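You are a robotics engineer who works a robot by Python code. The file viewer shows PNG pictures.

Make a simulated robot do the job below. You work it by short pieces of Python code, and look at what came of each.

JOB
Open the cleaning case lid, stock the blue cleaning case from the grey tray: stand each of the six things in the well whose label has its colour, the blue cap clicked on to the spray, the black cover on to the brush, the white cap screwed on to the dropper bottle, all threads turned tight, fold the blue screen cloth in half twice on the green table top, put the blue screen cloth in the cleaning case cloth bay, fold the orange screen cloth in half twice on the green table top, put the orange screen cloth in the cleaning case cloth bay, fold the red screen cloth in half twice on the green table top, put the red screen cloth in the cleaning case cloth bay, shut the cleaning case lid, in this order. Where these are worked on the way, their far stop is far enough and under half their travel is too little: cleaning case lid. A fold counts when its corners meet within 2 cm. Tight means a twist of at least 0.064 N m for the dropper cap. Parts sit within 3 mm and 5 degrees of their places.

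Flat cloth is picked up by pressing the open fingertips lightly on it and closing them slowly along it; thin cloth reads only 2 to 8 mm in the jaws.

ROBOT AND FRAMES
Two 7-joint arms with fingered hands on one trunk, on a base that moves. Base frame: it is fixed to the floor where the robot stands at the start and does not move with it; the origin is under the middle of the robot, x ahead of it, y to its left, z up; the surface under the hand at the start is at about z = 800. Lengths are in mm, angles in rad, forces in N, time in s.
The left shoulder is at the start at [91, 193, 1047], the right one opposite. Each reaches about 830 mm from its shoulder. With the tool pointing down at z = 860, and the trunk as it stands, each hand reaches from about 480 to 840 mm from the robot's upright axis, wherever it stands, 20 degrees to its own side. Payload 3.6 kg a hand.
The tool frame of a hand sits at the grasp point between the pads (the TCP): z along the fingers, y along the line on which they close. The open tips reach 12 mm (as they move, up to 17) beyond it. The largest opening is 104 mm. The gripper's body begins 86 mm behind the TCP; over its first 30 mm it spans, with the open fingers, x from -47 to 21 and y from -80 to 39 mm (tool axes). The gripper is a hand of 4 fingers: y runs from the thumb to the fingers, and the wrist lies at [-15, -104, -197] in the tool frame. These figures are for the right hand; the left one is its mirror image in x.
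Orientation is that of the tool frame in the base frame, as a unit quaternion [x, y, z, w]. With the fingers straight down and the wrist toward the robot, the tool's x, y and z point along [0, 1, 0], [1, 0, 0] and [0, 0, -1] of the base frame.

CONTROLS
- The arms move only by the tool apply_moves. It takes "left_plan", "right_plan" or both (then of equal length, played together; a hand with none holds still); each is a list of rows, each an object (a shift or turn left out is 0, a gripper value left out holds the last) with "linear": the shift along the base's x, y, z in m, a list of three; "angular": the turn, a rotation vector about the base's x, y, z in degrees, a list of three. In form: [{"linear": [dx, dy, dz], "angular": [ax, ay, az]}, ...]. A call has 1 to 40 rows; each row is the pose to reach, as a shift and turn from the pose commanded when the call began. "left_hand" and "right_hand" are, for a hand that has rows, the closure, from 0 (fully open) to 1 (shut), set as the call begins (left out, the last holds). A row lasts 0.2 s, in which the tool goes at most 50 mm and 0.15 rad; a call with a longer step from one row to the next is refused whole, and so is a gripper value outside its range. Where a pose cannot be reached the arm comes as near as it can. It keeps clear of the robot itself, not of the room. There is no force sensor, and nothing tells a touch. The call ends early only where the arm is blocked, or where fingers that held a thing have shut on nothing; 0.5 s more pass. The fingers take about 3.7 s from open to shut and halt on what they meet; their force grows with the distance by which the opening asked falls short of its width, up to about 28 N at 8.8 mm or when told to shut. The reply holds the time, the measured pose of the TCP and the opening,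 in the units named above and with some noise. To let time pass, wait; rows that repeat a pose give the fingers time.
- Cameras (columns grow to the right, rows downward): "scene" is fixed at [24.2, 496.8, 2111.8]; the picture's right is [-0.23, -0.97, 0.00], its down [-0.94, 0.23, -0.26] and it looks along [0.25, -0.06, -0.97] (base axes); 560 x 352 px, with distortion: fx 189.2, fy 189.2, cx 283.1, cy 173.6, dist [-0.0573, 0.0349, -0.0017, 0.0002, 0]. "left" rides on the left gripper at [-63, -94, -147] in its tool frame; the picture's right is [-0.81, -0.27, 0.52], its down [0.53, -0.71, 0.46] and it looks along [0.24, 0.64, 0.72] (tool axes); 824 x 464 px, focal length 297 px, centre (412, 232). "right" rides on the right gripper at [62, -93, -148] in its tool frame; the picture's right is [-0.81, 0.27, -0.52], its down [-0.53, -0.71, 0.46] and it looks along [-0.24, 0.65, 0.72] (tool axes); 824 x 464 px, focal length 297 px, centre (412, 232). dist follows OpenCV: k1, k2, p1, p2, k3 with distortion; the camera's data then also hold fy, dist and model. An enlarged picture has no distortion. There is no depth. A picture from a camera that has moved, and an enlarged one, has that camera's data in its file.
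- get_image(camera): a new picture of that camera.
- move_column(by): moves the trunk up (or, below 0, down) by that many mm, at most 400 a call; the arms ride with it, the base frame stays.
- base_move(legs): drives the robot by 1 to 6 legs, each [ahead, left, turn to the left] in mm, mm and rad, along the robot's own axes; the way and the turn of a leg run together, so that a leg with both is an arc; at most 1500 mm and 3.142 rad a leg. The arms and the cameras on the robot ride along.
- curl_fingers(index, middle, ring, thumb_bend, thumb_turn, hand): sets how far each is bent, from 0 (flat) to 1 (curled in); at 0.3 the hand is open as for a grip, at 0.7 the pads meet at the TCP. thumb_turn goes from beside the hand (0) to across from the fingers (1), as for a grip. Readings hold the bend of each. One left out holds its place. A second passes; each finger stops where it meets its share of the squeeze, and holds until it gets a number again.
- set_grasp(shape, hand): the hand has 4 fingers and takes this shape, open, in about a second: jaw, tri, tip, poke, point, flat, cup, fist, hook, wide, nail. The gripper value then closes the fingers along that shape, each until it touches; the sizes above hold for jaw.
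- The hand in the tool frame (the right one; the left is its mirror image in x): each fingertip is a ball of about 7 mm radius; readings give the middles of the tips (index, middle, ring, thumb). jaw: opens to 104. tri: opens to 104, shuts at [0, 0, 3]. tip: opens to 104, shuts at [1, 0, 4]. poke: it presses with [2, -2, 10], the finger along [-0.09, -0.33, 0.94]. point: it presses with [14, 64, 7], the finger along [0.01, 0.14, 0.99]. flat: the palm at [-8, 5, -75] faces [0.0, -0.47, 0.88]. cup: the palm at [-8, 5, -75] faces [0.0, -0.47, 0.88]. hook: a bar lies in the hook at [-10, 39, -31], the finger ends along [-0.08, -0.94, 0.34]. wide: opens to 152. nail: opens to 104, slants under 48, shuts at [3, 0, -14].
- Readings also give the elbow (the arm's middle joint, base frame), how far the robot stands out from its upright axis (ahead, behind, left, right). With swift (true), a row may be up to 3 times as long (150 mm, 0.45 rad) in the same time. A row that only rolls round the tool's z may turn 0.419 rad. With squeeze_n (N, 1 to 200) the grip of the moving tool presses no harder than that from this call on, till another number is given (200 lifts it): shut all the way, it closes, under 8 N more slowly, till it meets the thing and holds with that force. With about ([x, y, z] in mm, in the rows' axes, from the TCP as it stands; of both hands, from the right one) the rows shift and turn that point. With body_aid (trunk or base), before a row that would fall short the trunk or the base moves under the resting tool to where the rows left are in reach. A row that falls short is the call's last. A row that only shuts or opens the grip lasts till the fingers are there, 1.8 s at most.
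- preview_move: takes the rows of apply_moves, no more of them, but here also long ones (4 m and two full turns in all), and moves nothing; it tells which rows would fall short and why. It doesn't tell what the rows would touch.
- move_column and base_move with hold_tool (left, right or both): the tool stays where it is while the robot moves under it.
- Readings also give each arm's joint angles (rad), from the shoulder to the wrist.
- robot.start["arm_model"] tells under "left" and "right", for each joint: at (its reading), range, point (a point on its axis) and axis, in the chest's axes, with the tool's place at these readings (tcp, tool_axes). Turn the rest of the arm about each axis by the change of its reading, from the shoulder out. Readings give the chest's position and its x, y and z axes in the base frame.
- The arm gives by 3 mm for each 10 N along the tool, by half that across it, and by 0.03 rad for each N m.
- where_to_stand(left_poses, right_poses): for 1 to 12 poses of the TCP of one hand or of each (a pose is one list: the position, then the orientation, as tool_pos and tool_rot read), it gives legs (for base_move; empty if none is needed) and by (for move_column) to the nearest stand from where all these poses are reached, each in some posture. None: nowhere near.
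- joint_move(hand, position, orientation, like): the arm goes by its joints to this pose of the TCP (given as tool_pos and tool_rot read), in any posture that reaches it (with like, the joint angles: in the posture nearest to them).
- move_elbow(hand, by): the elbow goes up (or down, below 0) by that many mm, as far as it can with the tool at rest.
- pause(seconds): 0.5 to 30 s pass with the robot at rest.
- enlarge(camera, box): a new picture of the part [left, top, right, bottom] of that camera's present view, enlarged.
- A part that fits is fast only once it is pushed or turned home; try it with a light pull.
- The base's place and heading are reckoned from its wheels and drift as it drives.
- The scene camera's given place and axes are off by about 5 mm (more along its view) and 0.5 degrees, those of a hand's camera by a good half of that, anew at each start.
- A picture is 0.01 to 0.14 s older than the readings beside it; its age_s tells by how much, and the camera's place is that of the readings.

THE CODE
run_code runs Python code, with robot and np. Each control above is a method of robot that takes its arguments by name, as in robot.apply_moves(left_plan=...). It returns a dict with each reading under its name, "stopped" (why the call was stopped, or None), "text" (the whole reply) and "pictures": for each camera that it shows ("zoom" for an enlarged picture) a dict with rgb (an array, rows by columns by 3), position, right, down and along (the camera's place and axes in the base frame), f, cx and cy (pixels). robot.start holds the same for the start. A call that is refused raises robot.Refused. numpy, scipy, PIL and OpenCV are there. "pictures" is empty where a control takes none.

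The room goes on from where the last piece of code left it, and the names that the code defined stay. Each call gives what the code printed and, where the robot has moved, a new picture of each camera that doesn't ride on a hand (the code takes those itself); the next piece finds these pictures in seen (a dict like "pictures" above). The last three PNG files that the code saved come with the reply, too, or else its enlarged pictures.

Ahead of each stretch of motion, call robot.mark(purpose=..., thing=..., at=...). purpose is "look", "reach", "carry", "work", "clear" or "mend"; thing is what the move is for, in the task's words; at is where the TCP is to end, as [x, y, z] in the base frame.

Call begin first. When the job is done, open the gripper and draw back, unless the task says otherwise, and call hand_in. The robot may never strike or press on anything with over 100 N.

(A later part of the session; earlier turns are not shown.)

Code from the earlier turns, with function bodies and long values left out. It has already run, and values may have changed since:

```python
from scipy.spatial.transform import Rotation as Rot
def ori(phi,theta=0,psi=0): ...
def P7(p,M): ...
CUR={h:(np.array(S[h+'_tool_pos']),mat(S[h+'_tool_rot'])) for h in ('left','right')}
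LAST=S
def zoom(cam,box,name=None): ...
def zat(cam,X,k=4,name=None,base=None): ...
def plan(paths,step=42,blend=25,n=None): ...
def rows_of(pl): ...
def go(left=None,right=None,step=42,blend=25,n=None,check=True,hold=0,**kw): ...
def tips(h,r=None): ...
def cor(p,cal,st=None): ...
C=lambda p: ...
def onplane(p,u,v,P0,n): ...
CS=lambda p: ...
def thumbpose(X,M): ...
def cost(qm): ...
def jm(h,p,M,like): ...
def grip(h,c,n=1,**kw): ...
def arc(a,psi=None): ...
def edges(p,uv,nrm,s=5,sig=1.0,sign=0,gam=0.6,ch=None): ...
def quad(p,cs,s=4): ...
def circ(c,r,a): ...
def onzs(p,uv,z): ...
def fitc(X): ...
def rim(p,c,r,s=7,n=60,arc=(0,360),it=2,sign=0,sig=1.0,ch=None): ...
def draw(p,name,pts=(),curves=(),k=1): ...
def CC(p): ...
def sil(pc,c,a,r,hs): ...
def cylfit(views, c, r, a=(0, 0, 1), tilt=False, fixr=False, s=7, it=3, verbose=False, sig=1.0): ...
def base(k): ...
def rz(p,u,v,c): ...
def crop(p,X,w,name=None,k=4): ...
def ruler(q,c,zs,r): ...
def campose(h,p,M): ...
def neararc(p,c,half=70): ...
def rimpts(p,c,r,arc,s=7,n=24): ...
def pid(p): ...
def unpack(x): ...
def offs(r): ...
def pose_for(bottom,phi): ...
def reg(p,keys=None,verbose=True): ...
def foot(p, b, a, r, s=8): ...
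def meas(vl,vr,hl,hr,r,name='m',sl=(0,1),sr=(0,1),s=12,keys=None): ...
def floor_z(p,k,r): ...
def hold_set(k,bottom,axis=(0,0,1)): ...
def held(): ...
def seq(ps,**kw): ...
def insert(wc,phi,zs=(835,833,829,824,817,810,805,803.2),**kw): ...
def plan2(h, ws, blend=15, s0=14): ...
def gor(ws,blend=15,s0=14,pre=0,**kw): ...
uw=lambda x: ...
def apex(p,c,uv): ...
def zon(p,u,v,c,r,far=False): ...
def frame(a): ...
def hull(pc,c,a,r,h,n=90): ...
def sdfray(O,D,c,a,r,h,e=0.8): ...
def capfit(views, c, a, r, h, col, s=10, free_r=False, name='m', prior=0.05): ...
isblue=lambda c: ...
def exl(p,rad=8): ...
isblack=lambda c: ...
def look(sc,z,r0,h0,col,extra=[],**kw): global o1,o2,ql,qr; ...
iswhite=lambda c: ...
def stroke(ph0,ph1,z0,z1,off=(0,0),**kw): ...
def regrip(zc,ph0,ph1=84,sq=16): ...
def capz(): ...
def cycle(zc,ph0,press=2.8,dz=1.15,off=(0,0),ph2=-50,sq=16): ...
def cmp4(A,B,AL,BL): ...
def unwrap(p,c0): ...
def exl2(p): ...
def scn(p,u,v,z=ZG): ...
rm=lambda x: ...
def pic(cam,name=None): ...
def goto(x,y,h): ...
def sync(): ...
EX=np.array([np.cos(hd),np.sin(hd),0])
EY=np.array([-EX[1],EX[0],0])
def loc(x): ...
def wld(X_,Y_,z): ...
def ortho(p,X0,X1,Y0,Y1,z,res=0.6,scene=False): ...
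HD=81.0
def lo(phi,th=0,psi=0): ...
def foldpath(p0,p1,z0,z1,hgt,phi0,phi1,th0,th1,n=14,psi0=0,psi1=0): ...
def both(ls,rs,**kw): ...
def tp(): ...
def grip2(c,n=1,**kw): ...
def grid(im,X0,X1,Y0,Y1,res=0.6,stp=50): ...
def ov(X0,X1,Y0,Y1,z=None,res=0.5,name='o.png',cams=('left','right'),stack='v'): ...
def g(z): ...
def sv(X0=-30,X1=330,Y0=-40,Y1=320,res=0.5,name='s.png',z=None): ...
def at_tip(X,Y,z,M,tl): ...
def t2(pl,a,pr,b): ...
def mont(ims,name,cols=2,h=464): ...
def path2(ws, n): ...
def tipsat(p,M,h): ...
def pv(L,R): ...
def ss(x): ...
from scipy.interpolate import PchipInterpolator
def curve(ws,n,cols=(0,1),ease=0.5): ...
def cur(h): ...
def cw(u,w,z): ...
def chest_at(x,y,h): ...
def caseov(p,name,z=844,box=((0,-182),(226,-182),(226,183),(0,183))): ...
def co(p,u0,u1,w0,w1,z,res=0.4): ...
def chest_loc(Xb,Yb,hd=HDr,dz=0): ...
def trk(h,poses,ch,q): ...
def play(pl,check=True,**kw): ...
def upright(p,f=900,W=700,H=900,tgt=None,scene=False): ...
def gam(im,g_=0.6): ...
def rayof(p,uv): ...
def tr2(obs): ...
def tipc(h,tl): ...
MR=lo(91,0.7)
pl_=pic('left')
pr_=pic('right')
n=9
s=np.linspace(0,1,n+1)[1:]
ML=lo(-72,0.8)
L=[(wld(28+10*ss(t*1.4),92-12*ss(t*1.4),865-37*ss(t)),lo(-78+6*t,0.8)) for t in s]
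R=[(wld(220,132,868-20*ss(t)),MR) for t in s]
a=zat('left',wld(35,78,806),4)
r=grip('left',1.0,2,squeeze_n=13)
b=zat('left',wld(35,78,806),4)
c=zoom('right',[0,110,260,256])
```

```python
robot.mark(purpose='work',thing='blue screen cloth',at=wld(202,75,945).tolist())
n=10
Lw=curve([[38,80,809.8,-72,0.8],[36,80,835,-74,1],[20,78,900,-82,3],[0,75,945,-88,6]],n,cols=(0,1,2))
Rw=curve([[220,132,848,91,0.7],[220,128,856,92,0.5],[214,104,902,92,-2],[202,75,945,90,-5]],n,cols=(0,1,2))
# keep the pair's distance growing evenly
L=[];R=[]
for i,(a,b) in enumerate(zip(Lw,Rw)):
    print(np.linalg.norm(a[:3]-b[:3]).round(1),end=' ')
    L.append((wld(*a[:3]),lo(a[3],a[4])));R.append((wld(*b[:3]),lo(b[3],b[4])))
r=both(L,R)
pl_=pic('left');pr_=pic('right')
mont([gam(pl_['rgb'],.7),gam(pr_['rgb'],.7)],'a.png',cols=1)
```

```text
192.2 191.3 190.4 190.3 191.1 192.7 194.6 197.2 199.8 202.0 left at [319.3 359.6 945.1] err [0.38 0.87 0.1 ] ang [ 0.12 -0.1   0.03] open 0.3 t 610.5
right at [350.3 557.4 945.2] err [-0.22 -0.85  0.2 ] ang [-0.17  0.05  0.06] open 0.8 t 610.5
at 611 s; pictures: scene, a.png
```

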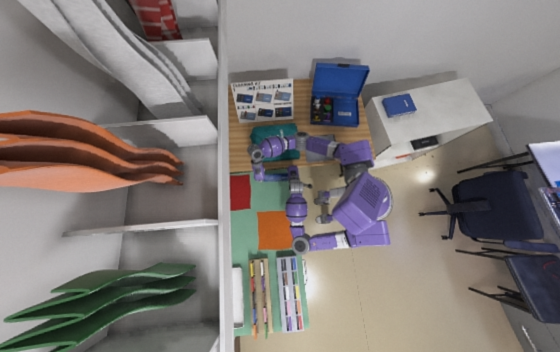

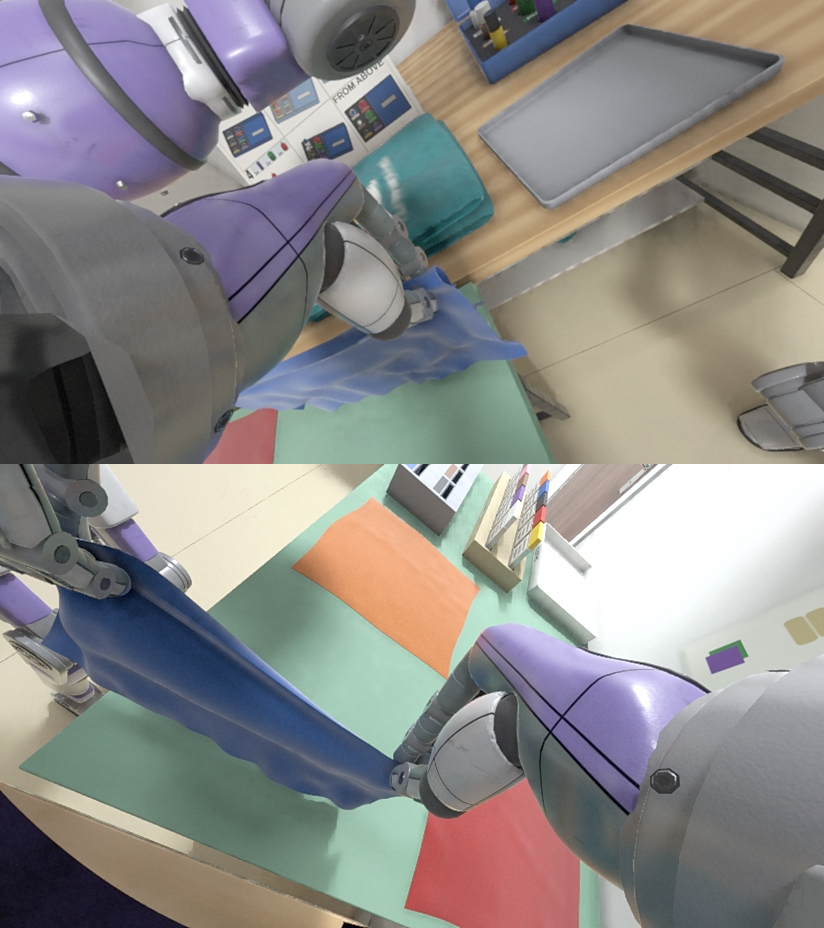

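```python
robot.mark(purpose='work',thing='blue screen cloth',at=wld(202,243,821).tolist())
n=22
Wc=curve([[75,945,6,-5],[78,915,8,-7],[100,895,11,-9],[145,884,16,-13],[190,874,22,-17],[222,845,27,-20],[243,821,30,-22]],n,cols=(0,1))
L=[(wld(0,w[0],w[1]),lo(-88,w[2])) for w in Wc];R=[(wld(202,w[0],w[1]),lo(90,w[3])) for w in Wc]
r=both(L,R)
P=ov(-60,260,60,300,z=801,res=0.45,name='o.png',stack='h')
pl_=pic('left');pr_=pic('right')
mont([gam(pl_['rgb'],.7),gam(pr_['rgb'],.7)],'a.png',cols=1)
```

```text
left at [153.1 386.1 821. ] err [0.11 1.09 0.  ] ang [ 0.05 -0.14  0.22] open 0.3 t 616.2
right at [184.5 583.9 820.7] err [-0.09 -0.63 -0.3 ] ang [-0.18  0.18  0.2 ] open 0.8 t 616.2
at 616 s; pictures: scene, o.png, a.png
```

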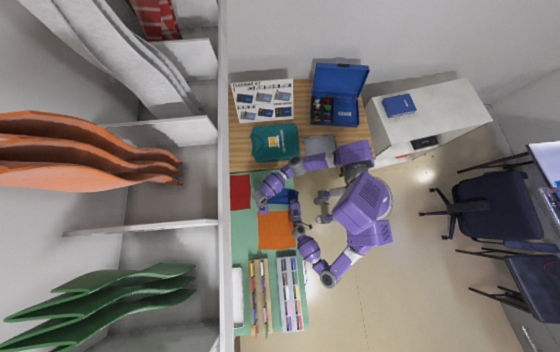

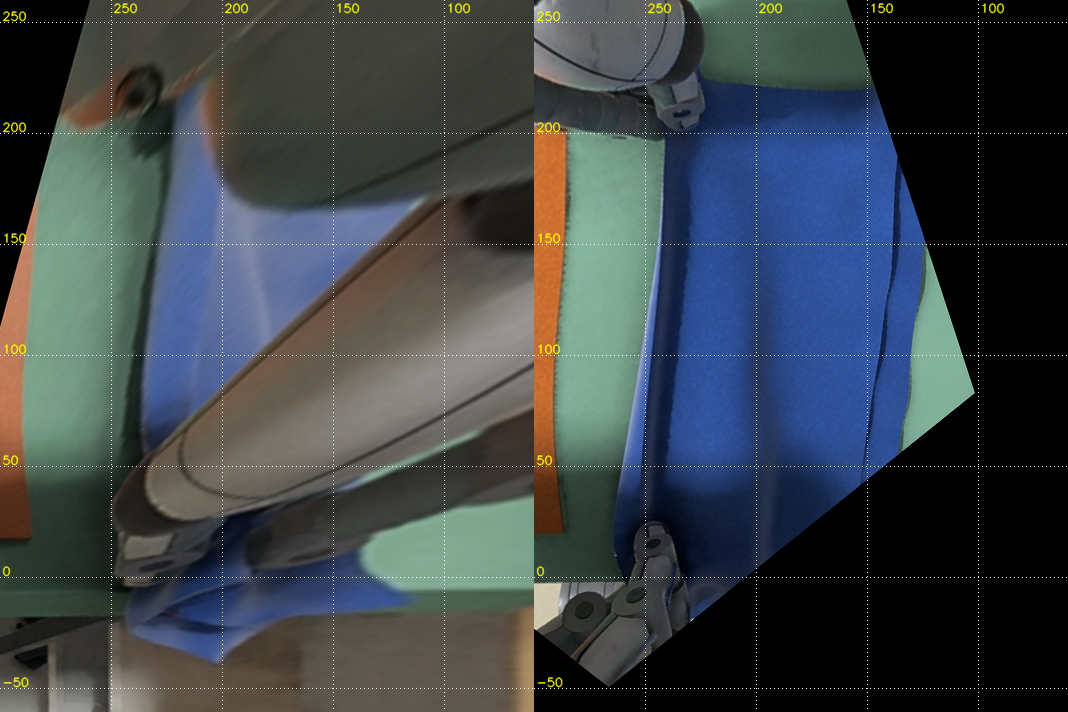

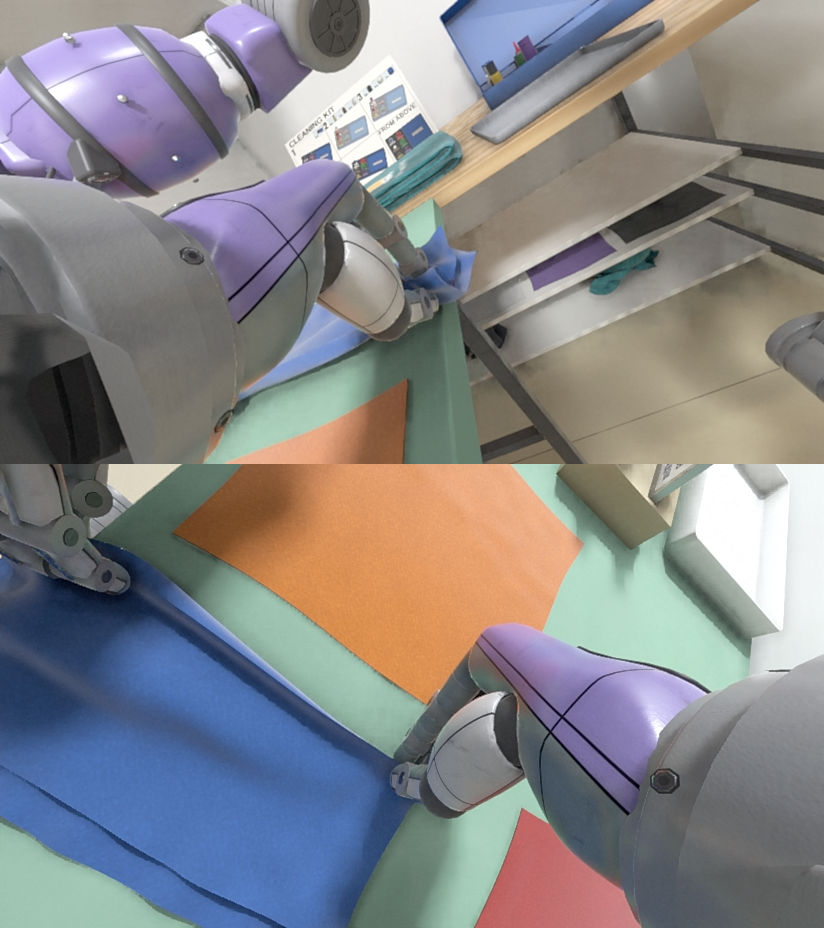

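```python
robot.mark(purpose='clear',thing='blue screen cloth',at=wld(200,230,880).tolist())
n=6
s=np.linspace(0,1,n+1)[1:]
L=[(wld(0,243+10*t,821+6*t*t),lo(-88,30)) for t in s];R=[(wld(202,243+10*t,821+6*t*t),lo(90,-22)) for t in s]
n=10
Lw=curve([[0,253,827,-88,30],[-3,257,852,-85,29],[-25,255,880,-65,28],[-45,245,885,-45,28]],n,cols=(0,1,2))
Rw=curve([[202,253,827,90,-22],[202,254,852,88,-18],[190,225,880,75,0],[170,190,885,65,15]],n,cols=(0,1,2))
L+=[(wld(*w[:3]),lo(w[3],w[4])) for w in Lw];R+=[(wld(*w[:3]),lo(w[3],w[4])) for w in Rw]
r=both(L,R,left_hand=0.66,right_hand=0.7)
P=ov(-70,260,60,300,z=801,res=0.45,name='o.png',stack='h')
pl_=pic('left');pr_=pic('right')
mont([gam(pl_['rgb'],.7),gam(pr_['rgb'],.7)],'a.png',cols=1)
sv(-60,300,20,340,res=0.5,name='s.png')
```

```text
NOT RUN: left hand would fall short: row 16 (row 16: joint 4 at its end (1 is at the shoulder); short by 8.0 mm and 0.105 rad; the last pose is in reach with the trunk moved by 50.0 mm; with body_aid the robot looks for a place from which the rows are in reach)
left fingertips at the last pose, as now bent (base frame): [[152.0, 339.0, 884.0], [139.0, 351.0, 881.0], [128.0, 364.0, 885.0], [139.0, 336.0, 879.0]]
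right fingertips at the last pose, as now bent (base frame): [[230.0, 543.0, 882.0], [237.0, 554.0, 883.0], [248.0, 567.0, 885.0], [242.0, 539.0, 880.0]]
Traceback (most recent call last):
  File "code252", line 9, in <module>
    r=both(L,R,left_hand=0.66,right_hand=0.7)
  File "code122", line 4, in both
    def both(ls,rs,**kw): return play({'left':ls,'right':rs},**kw)
                                 ~~~~^^^^^^^^^^^^^^^^^^^^^^^^^^^^^
  File "code211", line 12, in play
    return _play0(out,check,**kw)
  File "code22", line 36, in play
    if 'fall short' in t: print('NOT RUN:',t[:700]);raise RuntimeError('preview')
                                                    ^^^^^^^^^^^^^^^^^^^^^^^^^^^^^
RuntimeError: preview
at 616 s; pictures: scene
```

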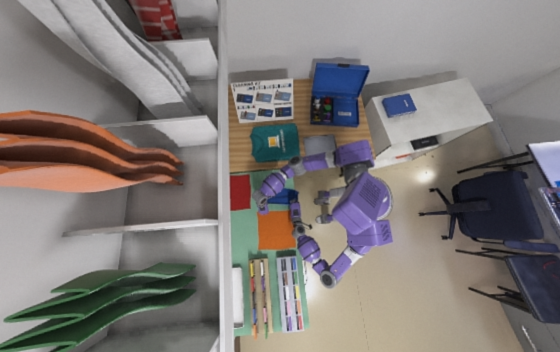

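```python
n=6
s=np.linspace(0,1,n+1)[1:]
L=[(wld(0,243+10*t,821+6*t*t),lo(-88,30)) for t in s];R=[(wld(202,243+10*t,821+6*t*t),lo(90,-22)) for t in s]
n=10
Lw=curve([[0,253,827,-88,30],[-3,257,852,-85,28],[-15,250,875,-72,20],[-25,235,880,-60,14]],n,cols=(0,1,2))
Rw=curve([[202,253,827,90,-22],[202,254,852,88,-18],[190,225,880,75,0],[170,190,885,65,15]],n,cols=(0,1,2))
L+=[(wld(*w[:3]),lo(w[3],w[4])) for w in Lw];R+=[(wld(*w[:3]),lo(w[3],w[4])) for w in Rw]
r=both(L,R,left_hand=0.66,right_hand=0.7)
P=ov(-70,260,60,300,z=801,res=0.45,name='o.png',stack='h')
pl_=pic('left');pr_=pic('right')
mont([gam(pl_['rgb'],.7),gam(pr_['rgb'],.7)],'a.png',cols=1)
sv(-60,300,20,340,res=0.5,name='s.png')
```

```text
left at [156.6 359.9 879.8] err [-0.38  0.83 -0.2 ] ang [ 0.03 -0.04  0.18] open 37.2 t 619.8
right at [232.2 544.1 885.7] err [ 0.27 -0.53  0.7 ] ang [0.1  0.01 0.07] open 31.7 t 619.8
at 620 s; pictures: scene, o.png, a.png, s.png
```

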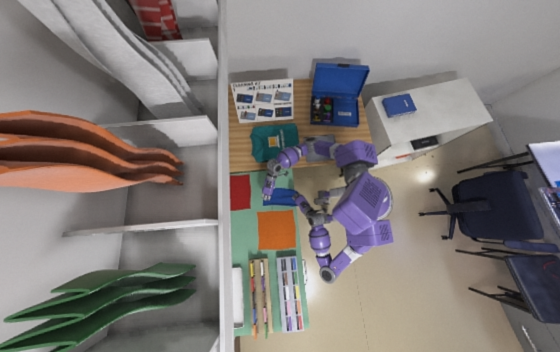

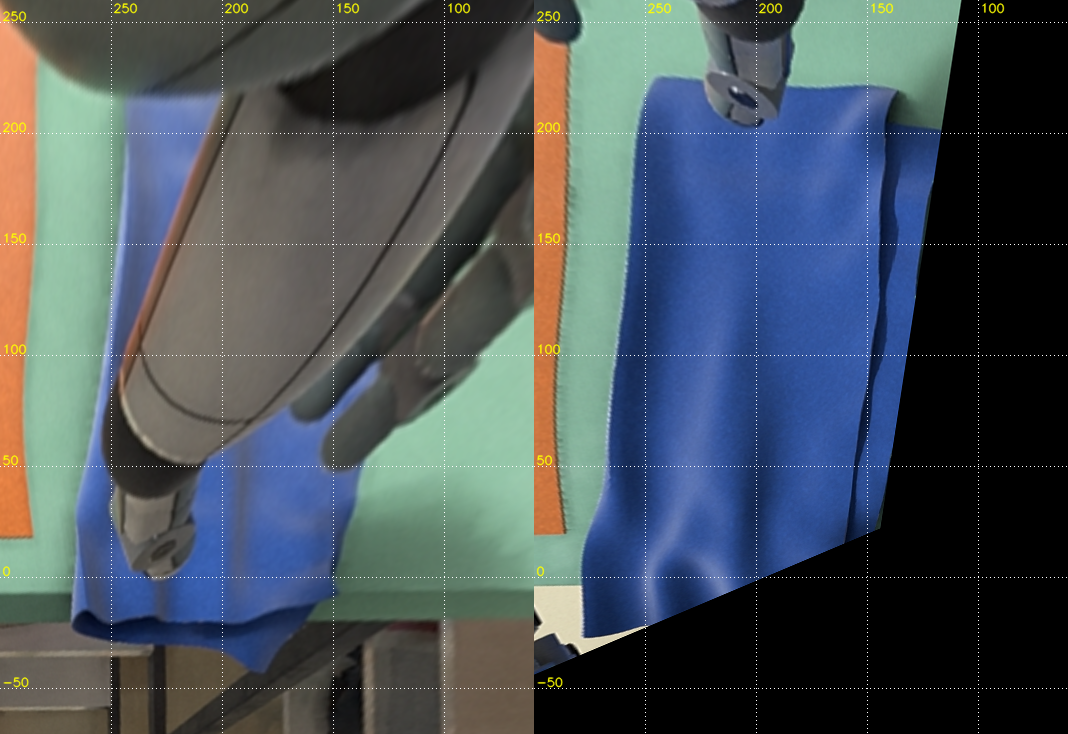

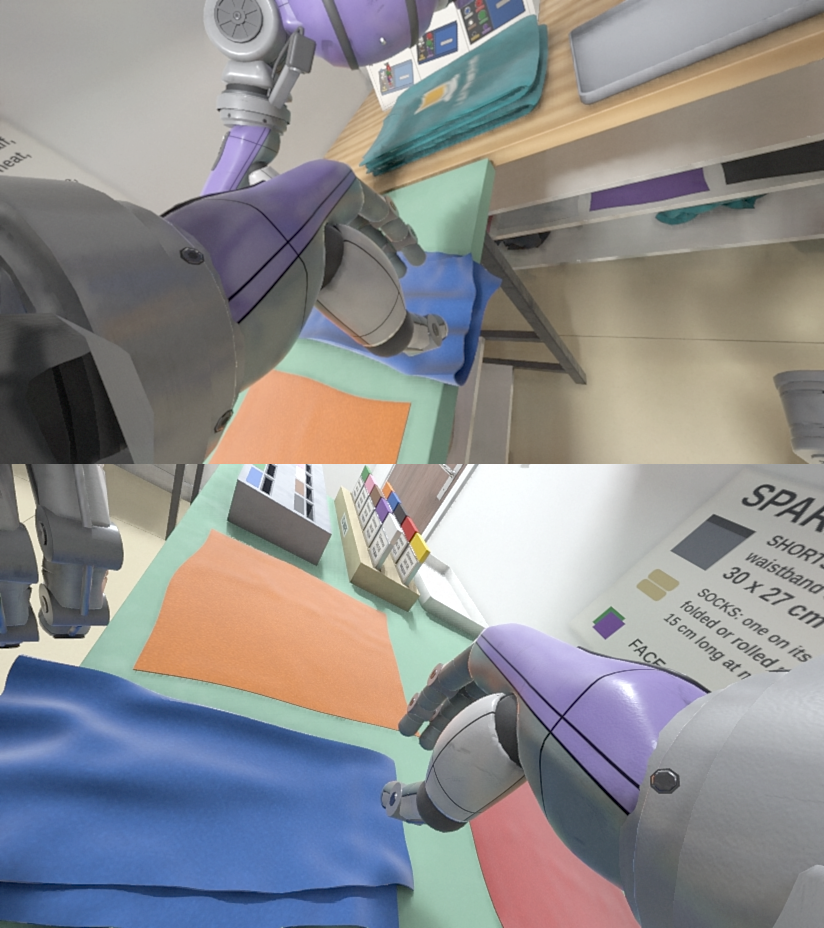

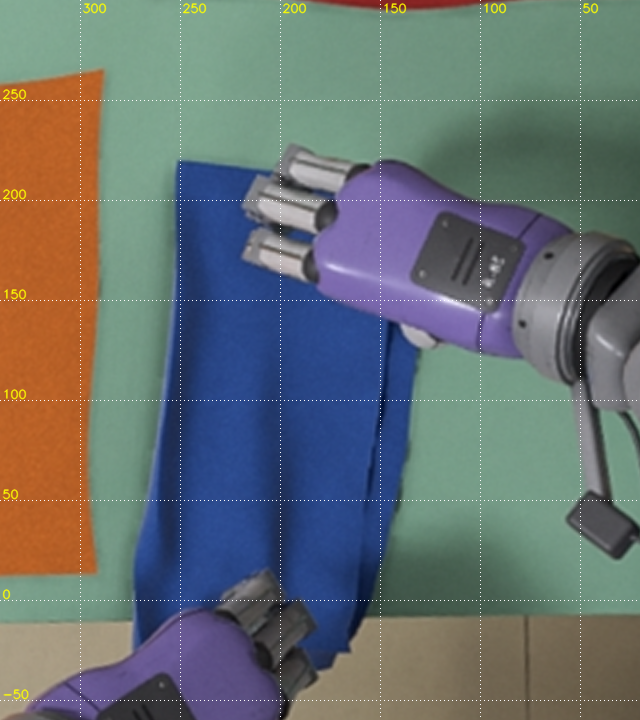

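```python
a=zat('left',wld(-20,200,795),4);b=zoom('scene',[282,183,304,197])
c=zoom('right',[300,380,450,464])
mont([gam(a['rgb'],.7),gam(b['rgb'],.8),gam(c['rgb'],.7)],'a.png',cols=1)
```

```text
at 620 s; pictures: a.png
```

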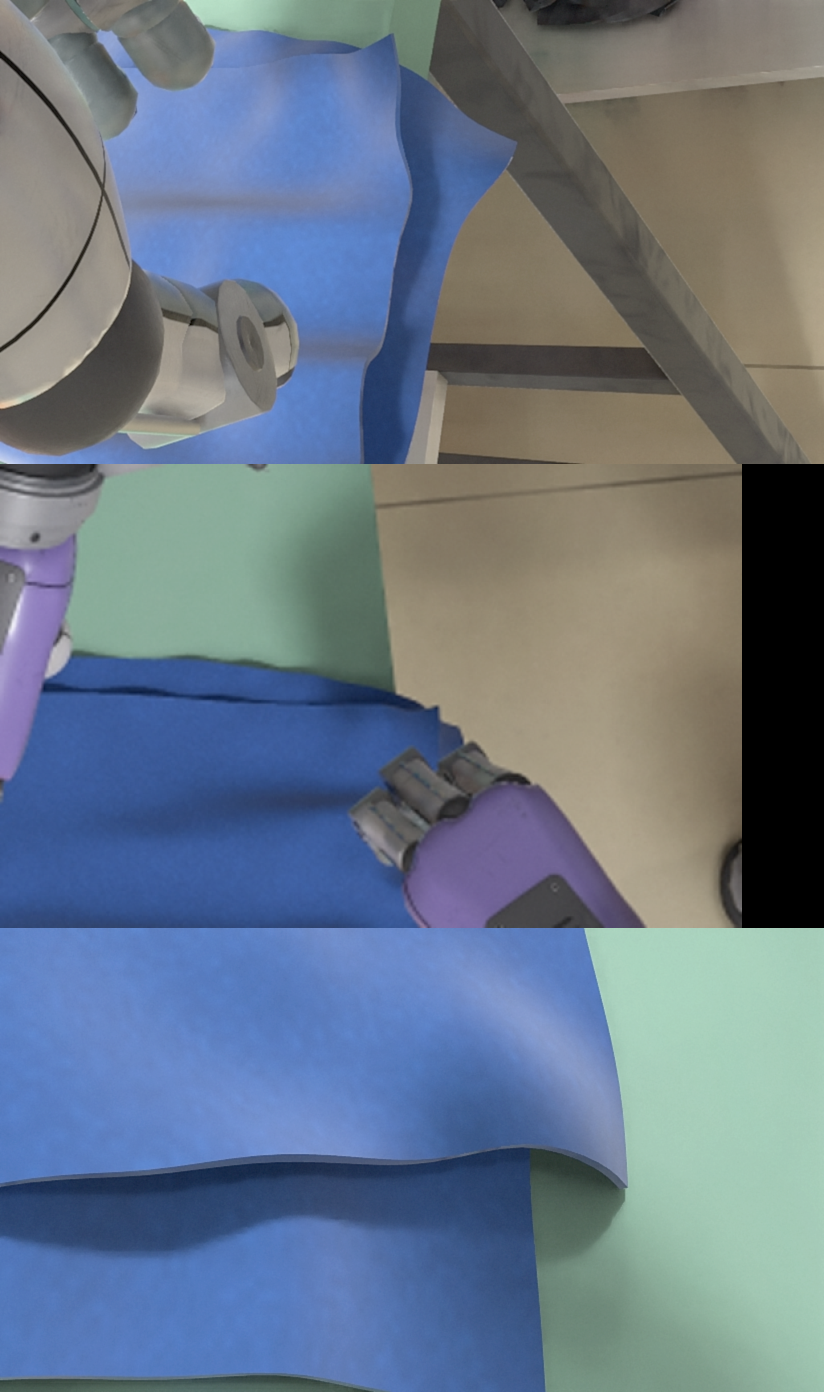

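```python
k=b['rgb'].shape[0]/464
print('top near',tr2([(C(a),(392,34)),(b,(438*k,(707-464)*k))]))
print('bot near',tr2([(C(a),(517,143)),(b,(462*k,(728-464)*k))]))
pr_=pic('right');cr=C(pr_)
def hz(p,uv,z):
    o,d=rayof(p,uv);x=o+d*(z-o[2])/d[2];return loc(x).round(1)
print('top far',hz(C(c),(626,1187-928),801), 'bot far edge',hz(C(c),(546,462),800),hz(C(c),(150,1377-928),800),hz(C(c),(380,462),800))
for z in (800,790,780,770): print(z,hz(C(a),(392,34),z),hz(C(a),(517,143),z))
```

```text
top near (array([-23.7, 169.2, 826.4]), array([0.9, 0.9]))
bot near (array([-36. , 172.8, 787.3]), array([0.2, 0.2]))
top far [219.6 136.2] bot far edge [202.6 117.1] [152.7 125.8] [180.2 120.5]
800 [ -6.6 146.8] [-42.3 180.9]
790 [  0.  138.6] [-37.4 174.3]
780 [  6.7 130.4] [-32.5 167.8]
770 [ 13.3 122.3] [-27.6 161.3]
at 620 s; pictures: none, as the robot has not moved
```

```python
robot.mark(purpose='work',thing='blue screen cloth',at=wld(190,155,820).tolist())
TL=np.array(LAST['left_fingertips'][3]);TR=np.array(LAST['right_fingertips'][3])
l0=tipc('left',TL);r0=tipc('right',TR)
n=7
Lw=curve([[*l0,-60,14],[10,205,855,-60,17],[33,177,830,-60,18],[34,175,817,-60,18]],n,cols=(0,1,2))
Rw=curve([[*r0,65,15],[182,160,852,66,17],[197,154,830,68,18],[198,153,817,68,18]],n,cols=(0,1,2))
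L=[at_tip(*w[:3],lo(w[3],w[4]),TL) for w in Lw];R=[at_tip(*w[:3],lo(w[3],w[4]),TR) for w in Rw]
ML=lo(-60,18);MR=lo(68,18)
L+=[at_tip(34,175,z,ML,TL) for z in (811.5,809.4)];R+=[at_tip(198,153,z,MR,TR) for z in (811.5,809.4)]
s=[.12,.35,.65,.88,1]
L+=[at_tip(34-16*t,175-14*t,809.4,ML,TL) for t in s];R+=[at_tip(198-17*t,153-22*t,809.4,MR,TR) for t in s]
L+=[at_tip(18,161,z,ML,TL) for z in (813,824,838)];R+=[at_tip(181,131,z,MR,TR) for z in (813,824,838)]
r=both(L,R);tp()
P=ov(-70,260,60,300,z=801,res=0.45,name='o.png',stack='h')
a=zat('left',wld(-15,190,795),3);c=zat('right',wld(190,130,800),3)
mont([gam(a['rgb'],.7),gam(c['rgb'],.7)],'a.png',cols=1)
sv(-60,300,20,340,res=0.5,name='s.png')
```

```text
left at [259.5 397.8 849. ] err [-0.22 -0.11  0.18] ang [ 0.24 -0.07 -0.02] open 36.4 t 623.7
right at [274.6 555.7 848.5] err [ 0.66 -0.56  0.35] ang [-0.24 -0.11 -0.19] open 31.5 t 623.7
left [[37.3, 114.7, 852.0], [51.4, 124.2, 853.0], [17.9, 161.2, 838.1]]
right [[190.8, 173.6, 852.4], [206.2, 166.6, 851.6], [179.9, 130.0, 838.5]]
at 624 s; pictures: scene, o.png, a.png, s.png
```

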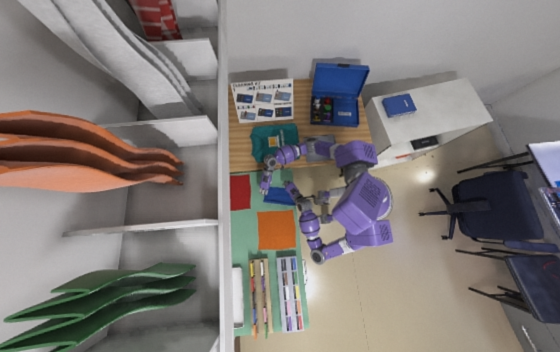

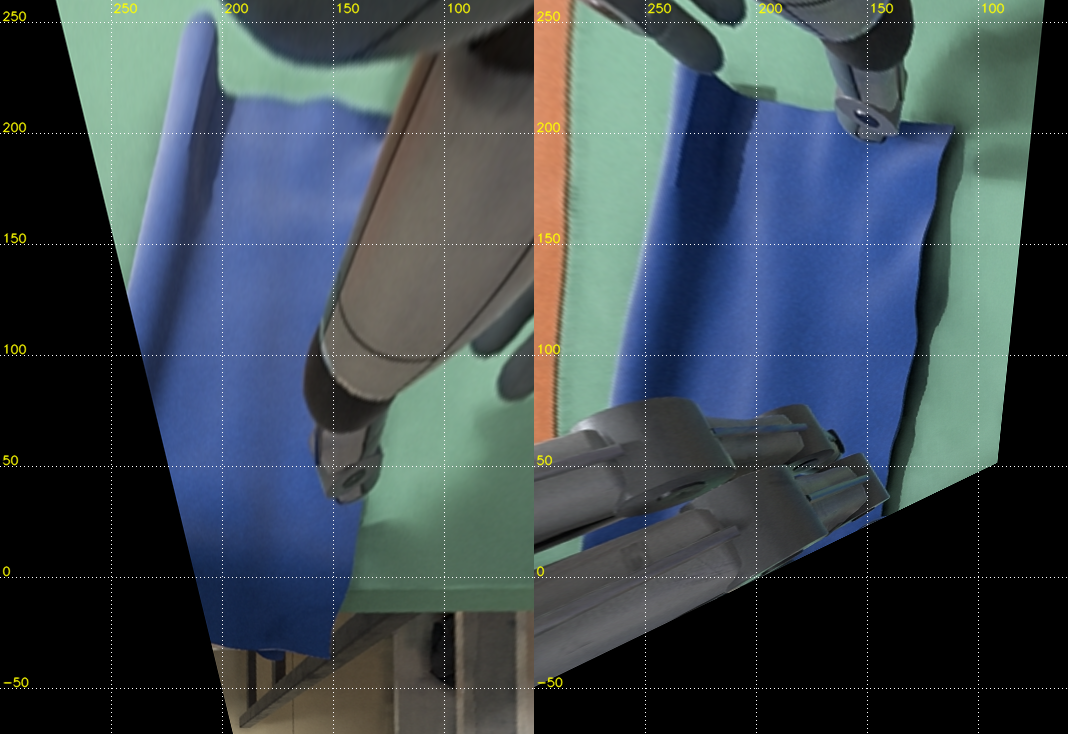

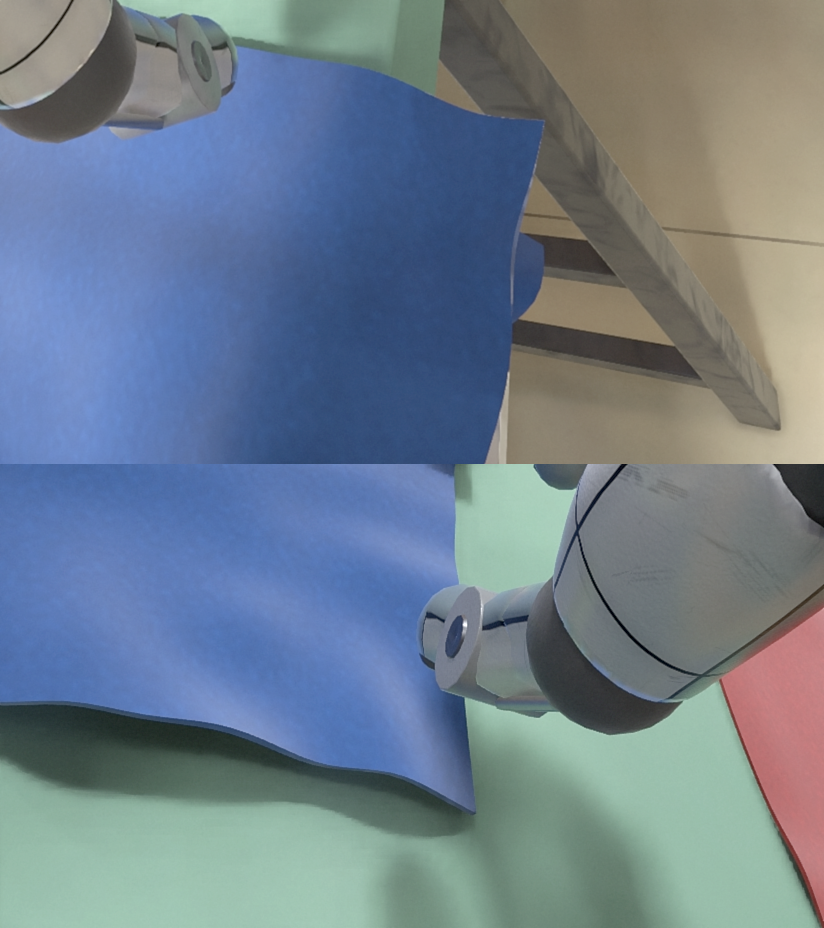

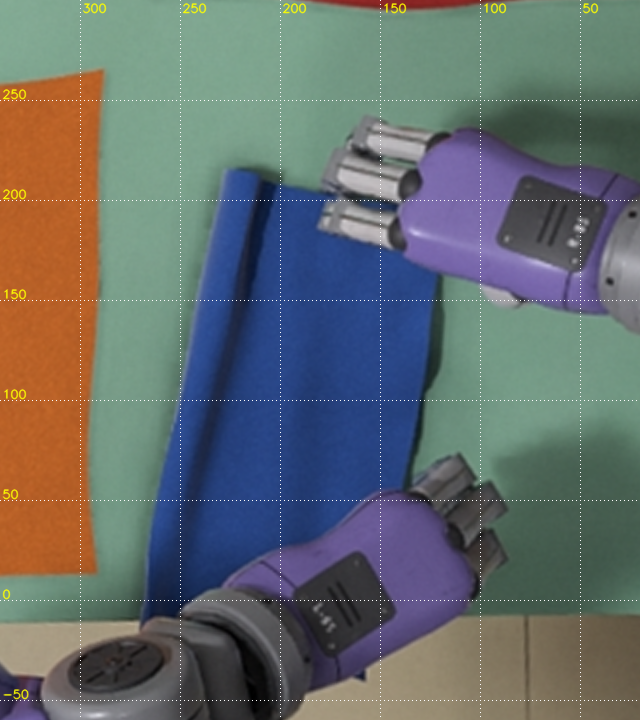

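```python
def ho(h,phi,th,sig,HDG=None):
    s=sig if h=='right' else -sig
    return ori((HD if HDG is None else HDG)+phi,th,0)@Rot.from_euler('y',s,degrees=True).as_matrix()
for h in ('left','right'):
    M=ho(h,0,60,25);w=M@np.array([-15 if h=='right' else 15,-104,-197]);c=M@np.array([62 if h=='right' else -62,-93,-148])
    print(h,'wrist',np.r_[w@EX,w@EY,w[2]].round(),'cam',np.r_[c@EX,c@EY,c[2]].round())
print(LAST['robot x, y, heading'],loc([*LAST['robot x, y, heading'][:2],0]),HD)
```

```text
left wrist [-201.   97.   -4.] cam [-185.    6.   -0.]
right wrist [-201.  -97.   -4.] cam [-185.   -6.   -0.]
[75.5, 36.6, 1.393] [-356.25  265.03] 81.0
at 624 s; pictures: none, as the robot has not moved
```

```python
keys=[(-60,790,60),(-16,802,60),(-50,850,45),(-75,900,25),(-20,925,5),(50,885,-12),(85,824,-22),(20,900,20),(-16,804,60),(-30,930,20)]
qL=np.array(LAST['left_joint angles']);qR=np.array(LAST['right_joint angles']);print(qL,qR)
for Xb,Yb,dz in [(-460,250,0),(-520,250,0),(-460,250,80)]:
    ch=chest_loc(Xb,Yb,dz=dz);print(Xb,Yb,dz)
    for h,Y,sg,q in (('left',240,30,qL),('right',158,20,qR)):
        out=trk(h,[(wld(x,Y,z),ho(h,0,th,sg)) for x,z,th in keys],ch,q)
        print(h);print('\n'.join('  %s %s'%(k,o) for k,o in zip(keys,out)))
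```

```text
[ 1.07  0.44 -1.25  2.07  0.38 -0.9   0.44] [ 1.02  0.59 -0.54  1.49  1.49 -1.09 -0.94]
-460 250 0
left
  (-60, 790, 60) e0 m0.51 j1 el[-495, 462, 897]
  (-16, 802, 60) e0 m0.57 j1 el[-451, 481, 888]
  (-50, 850, 45) e0 m0.42 j3 el[-507, 462, 902]
  (-75, 900, 25) e0 m0.07 j3 el[-450, 517, 895]
  (-20, 925, 5) e0 m0.20 j3 el[-262, 576, 944]
  (50, 885, -12) e0 m0.66 j3 el[-181, 586, 1017]
  (85, 824, -22) e0 m0.86 j1 el[-157, 554, 1024]
  (20, 900, 20) e0 m0.32 j3 el[-268, 601, 956]
  (-16, 804, 60) e0 m0.54 j6 el[-307, 588, 931]
  (-30, 930, 20) e0 m0.11 j3 el[-280, 609, 955]
right
  (-60, 790, 60) e0 m0.74 j3 el[-456, -96, 926]
  (-16, 802, 60) e0 m0.76 j3 el[-434, -86, 917]
  (-50, 850, 45) e0 m0.31 j3 el[-537, 30, 915]
  (-75, 900, 25) e11 m0.00 j3 el[-498, -9, 905]
  (-20, 925, 5) e0 m0.12 j3 el[-283, -149, 984]
  (50, 885, -12) e0 m0.61 j3 el[-198, -146, 1056]
  (85, 824, -22) e0 m0.87 j5 el[-167, -107, 1053]
  (20, 900, 20) e0 m0.22 j3 el[-283, -174, 1013]
  (-16, 804, 60) e0 m0.59 j6 el[-346, -140, 953]
  (-30, 930, 20) e0 m0.01 j3 el[-302, -186, 1017]
-520 250 0
left
  (-60, 790, 60) e0 m0.49 j1 el[-503, 458, 884]
  (-16, 802, 60) e0 m0.55 j1 el[-456, 474, 882]
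  (-50, 850, 45) e0 m0.51 j1 el[-506, 463, 885]
  (-75, 900, 25) e0 m0.22 j3 el[-444, 522, 891]
  (-20, 925, 5) e0 m0.41 j3 el[-287, 572, 964]
  (50, 885, -12) e0 m0.87 j1 el[-216, 560, 1030]
  (85, 824, -22) e0 m0.71 j1 el[-191, 511, 1040]
  (20, 900, 20) e0 m0.53 j3 el[-294, 588, 969]
  (-16, 804, 60) e0 m0.44 j1 el[-471, 442, 881]
  (-30, 930, 20) e0 m0.30 j3 el[-357, 541, 913]
right
  (-60, 790, 60) e0 m0.17 j1 el[-533, 123, 898]
  (-16, 802, 60) e0 m0.19 j1 el[-497, 115, 889]
  (-50, 850, 45) e0 m0.44 j3 el[-421, -151, 960]
  (-75, 900, 25) e0 m0.00 j4 el[-294, -197, 1101]
  (-20, 925, 5) e51 m0.00 j2 el[-232, -159, 1246]
  (50, 885, -12) e0 m0.88 j3 el[-219, -128, 1099]
  (85, 824, -22) e0 m0.88 j1 el[-195, -64, 1065]
  (20, 900, 20) e0 m0.43 j3 el[-309, -158, 1017]
  (-16, 804, 60) e0 m0.53 j6 el[-373, -124, 950]
  (-30, 930, 20) e0 m0.20 j3 el[-325, -177, 1029]
-460 250 80
left
  (-60, 790, 60) e0 m0.52 j1 el[-447, 463, 965]
  (-16, 802, 60) e0 m0.60 j1 el[-403, 484, 963]
  (-50, 850, 45) e0 m0.59 j1 el[-481, 486, 976]
  (-75, 900, 25) e0 m0.31 j3 el[-493, 488, 980]
  (-20, 925, 5) e0 m0.35 j3 el[-334, 542, 984]
  (50, 885, -12) e0 m0.81 j3 el[-223, 554, 1038]
  (85, 824, -22) e0 m0.74 j1 el[-180, 522, 1060]
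  (20, 900, 20) e0 m0.52 j3 el[-318, 575, 1001]
  (-16, 804, 60) e0 m0.48 j1 el[-424, 452, 962]
  (-30, 930, 20) e0 m0.30 j3 el[-407, 519, 971]
right
  (-60, 790, 60) e0 m0.10 j1 el[-474, 140, 983]
  (-16, 802, 60) e0 m0.11 j1 el[-448, 136, 976]
  (-50, 850, 45) e0 m0.35 j1 el[-527, 71, 990]
  (-75, 900, 25) e0 m0.20 j3 el[-334, -190, 1089]
  (-20, 925, 5) e27 m0.00 j2 el[-159, -150, 1276]
  (50, 885, -12) e44 m0.00 j2 el[-123, -101, 1281]
  (85, 824, -22) e0 m0.97 j1 el[-167, -89, 1114]
  (20, 900, 20) e0 m0.42 j3 el[-311, -156, 1058]
  (-16, 804, 60) e0 m0.36 j6 el[-318, -100, 1013]
  (-30, 930, 20) e0 m0.20 j3 el[-328, -177, 1075]
at 624 s; pictures: none, as the robot has not moved
```

```python
robot.mark(purpose='reach',thing='blue screen cloth',at=wld(-70,160,800).tolist())
b=wld(-510,262,0);r=goto(b[0],b[1],1.393);sync()
print(cur('left'),cur('right'),r['left_elbow'],r['right_elbow'])
P=ov(-70,260,60,330,z=801,res=0.45,name='o.png',stack='h')
pl_=pic('left');pr_=pic('right')
mont([gam(pl_['rgb'],.7),gam(pr_['rgb'],.7)],'a.png',cols=1)
sv(-60,300,20,340,res=0.5,name='s.png')
```

```text
base [50.6, -107.9, 1.391] None [60.5, -67.8, 1201.9] [0.1599, 0.8846, -0.4381] t 625.4
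left moved since [-0.2 -0.2 -0.1]
right moved since [-0.6 -0.2  0.2]
[-124.37  135.51  848.94] [ 33.99 145.63 848.26] [-200.0, 180.0, 959.0] [440.9, 48.0, 979.0]
at 625 s; pictures: scene, o.png, a.png, s.png
```

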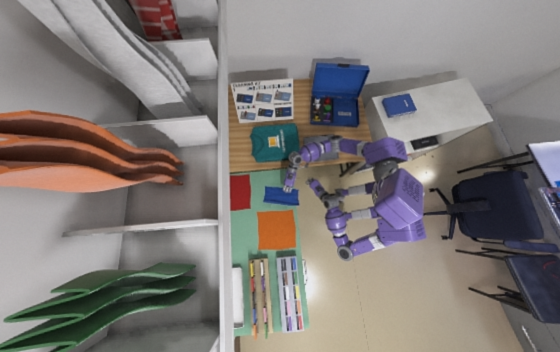

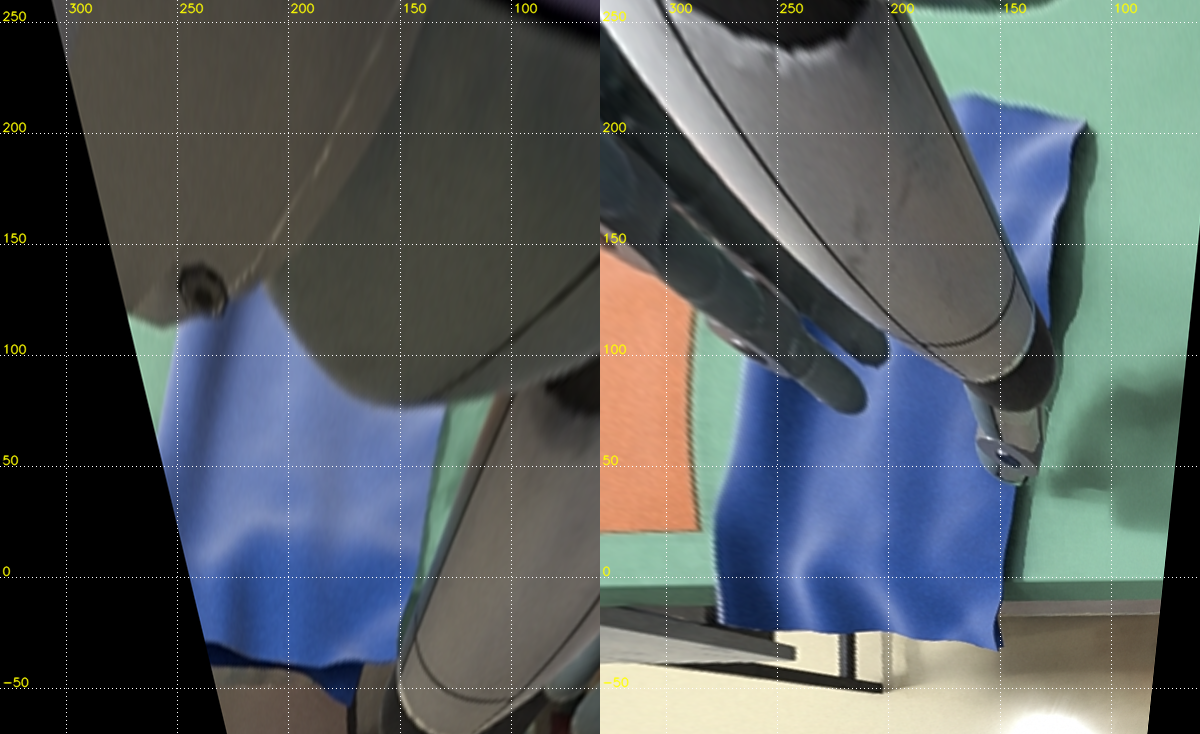

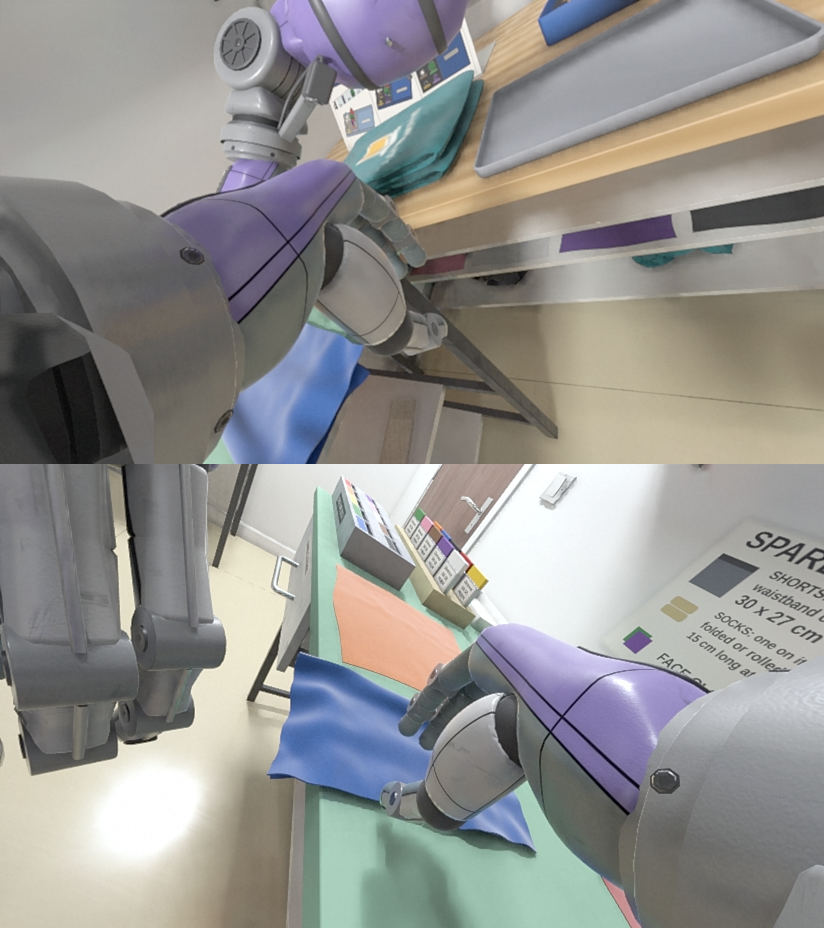

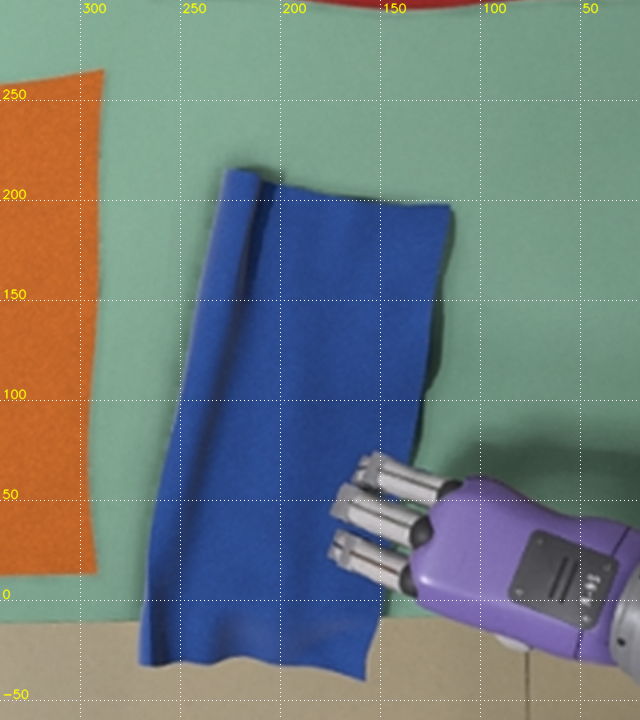

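```python
def path2(h,ws,Ms,n,ease=0.5):
    # ws: local waypoints after the present pose; Ms: orientations there
    P_=np.array([cur(h)]+[np.array(w,float) for w in ws]);Rs=[CUR[h][1]]+list(Ms)
    d=np.r_[0,np.cumsum([np.linalg.norm(P_[i+1]-P_[i])+60*np.linalg.norm(Rot.from_matrix(Rs[i+1]@Rs[i].T).as_rotvec()) for i in range(len(P_)-1)])]
    s=np.linspace(0,1,n+1)[1:];s=((1-ease)*s+ease*ss(s))*d[-1];s[-1]=d[-1]
    from scipy.spatial.transform import Slerp
    Q=PchipInterpolator(d,P_)(s);Sl=Slerp(d,Rot.from_matrix(np.array(Rs)))(np.clip(s,0,d[-1])).as_matrix()
    return [(wld(*q),M) for q,M in zip(Q,Sl)]
robot.mark(purpose='reach',thing='blue screen cloth',at=wld(-80,172,795).tolist())
n=14
L=path2('left',[(-120,215,835),(-100,252,805),(-82,255,795)],[ho('left',-20,35,18),ho('left',-5,55,28),ho('left',-5,60,30)],n)
R=path2('right',[(5,140,875),(-55,150,870),(-85,165,830),(-82,172,795)],[lo(50,26),ho('right',15,42,12),ho('right',-2,55,18),ho('right',-5,60,20)],n)
r=both(L,R,left_hand=0.45,right_hand=0.45);tp()
for h in ('left','right'): e=r[h+'_elbow'];print(h,loc(e),e[2],r[h+'_joint angles'])
pl_=pic('left');pr_=pic('right')
mont([gam(pl_['rgb'],.7),gam(pr_['rgb'],.7)],'a.png',cols=1)
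```

```text
left at [128.2 305.7 795.4] err [-0.11 -0.2   0.4 ] ang [ 0.08 -0.08  0.16] open 55.1 t 629.0
right at [211.1 293.1 794.8] err [ 0.81  0.18 -0.2 ] ang [-0.01  0.15 -0.08] open 56.4 t 629.0
left [[-64.2, 246.9, 826.0], [-55.6, 259.7, 822.3], [-97.7, 254.8, 763.7]]
right [[-61.3, 177.1, 824.9], [-58.0, 160.1, 821.6], [-97.6, 173.9, 761.6]]
left [-527.78  442.89] 893.0 [0.077, -0.028, -0.19, 1.658, -0.674, 0.536, 0.817]
right [-546.08    8.68] 902.0 [0.044, 0.237, -0.361, 1.758, 0.506, 0.466, -0.253]
at 629 s; pictures: scene, a.png
```

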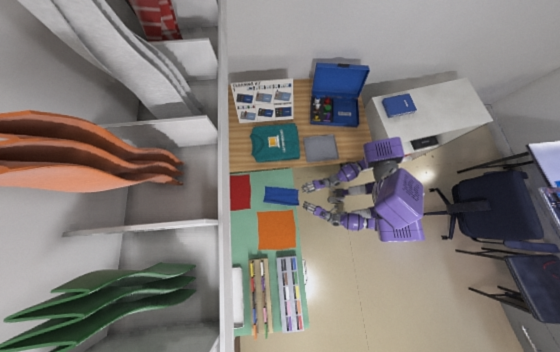

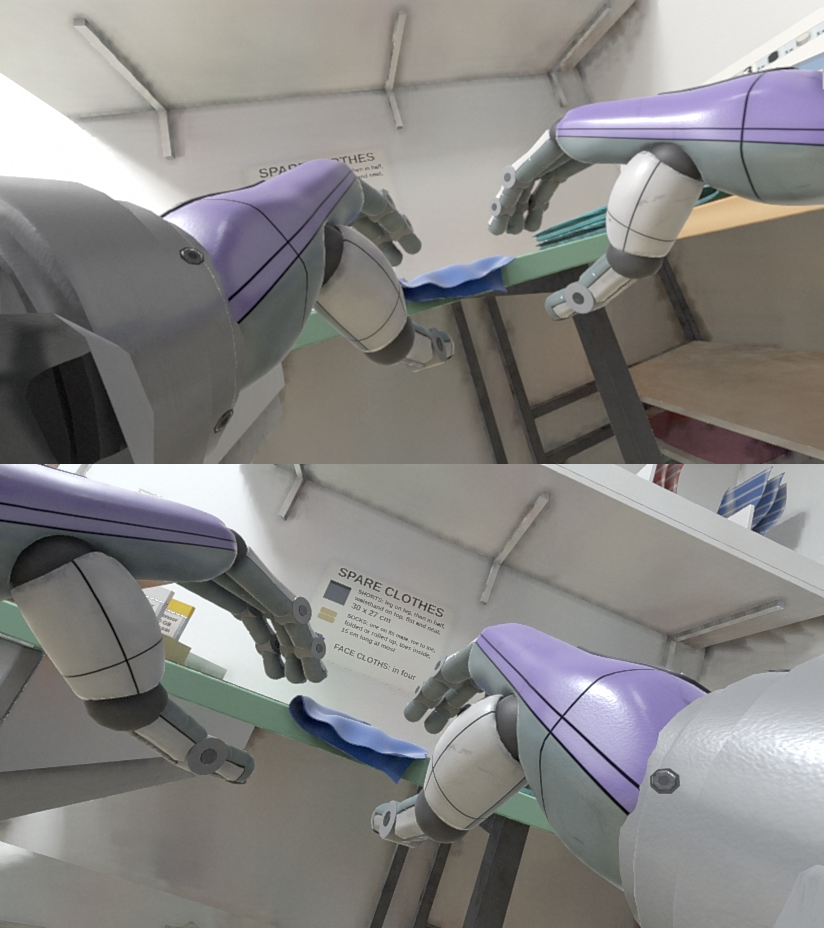

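```python
a=zat('left',wld(-25,205,795),5);b=zat('right',wld(-25,215,795),5)
mont([gam(a['rgb'],.7),gam(b['rgb'],.7)],'a.png',cols=1)
```

```text
at 629 s; pictures: a.png
```

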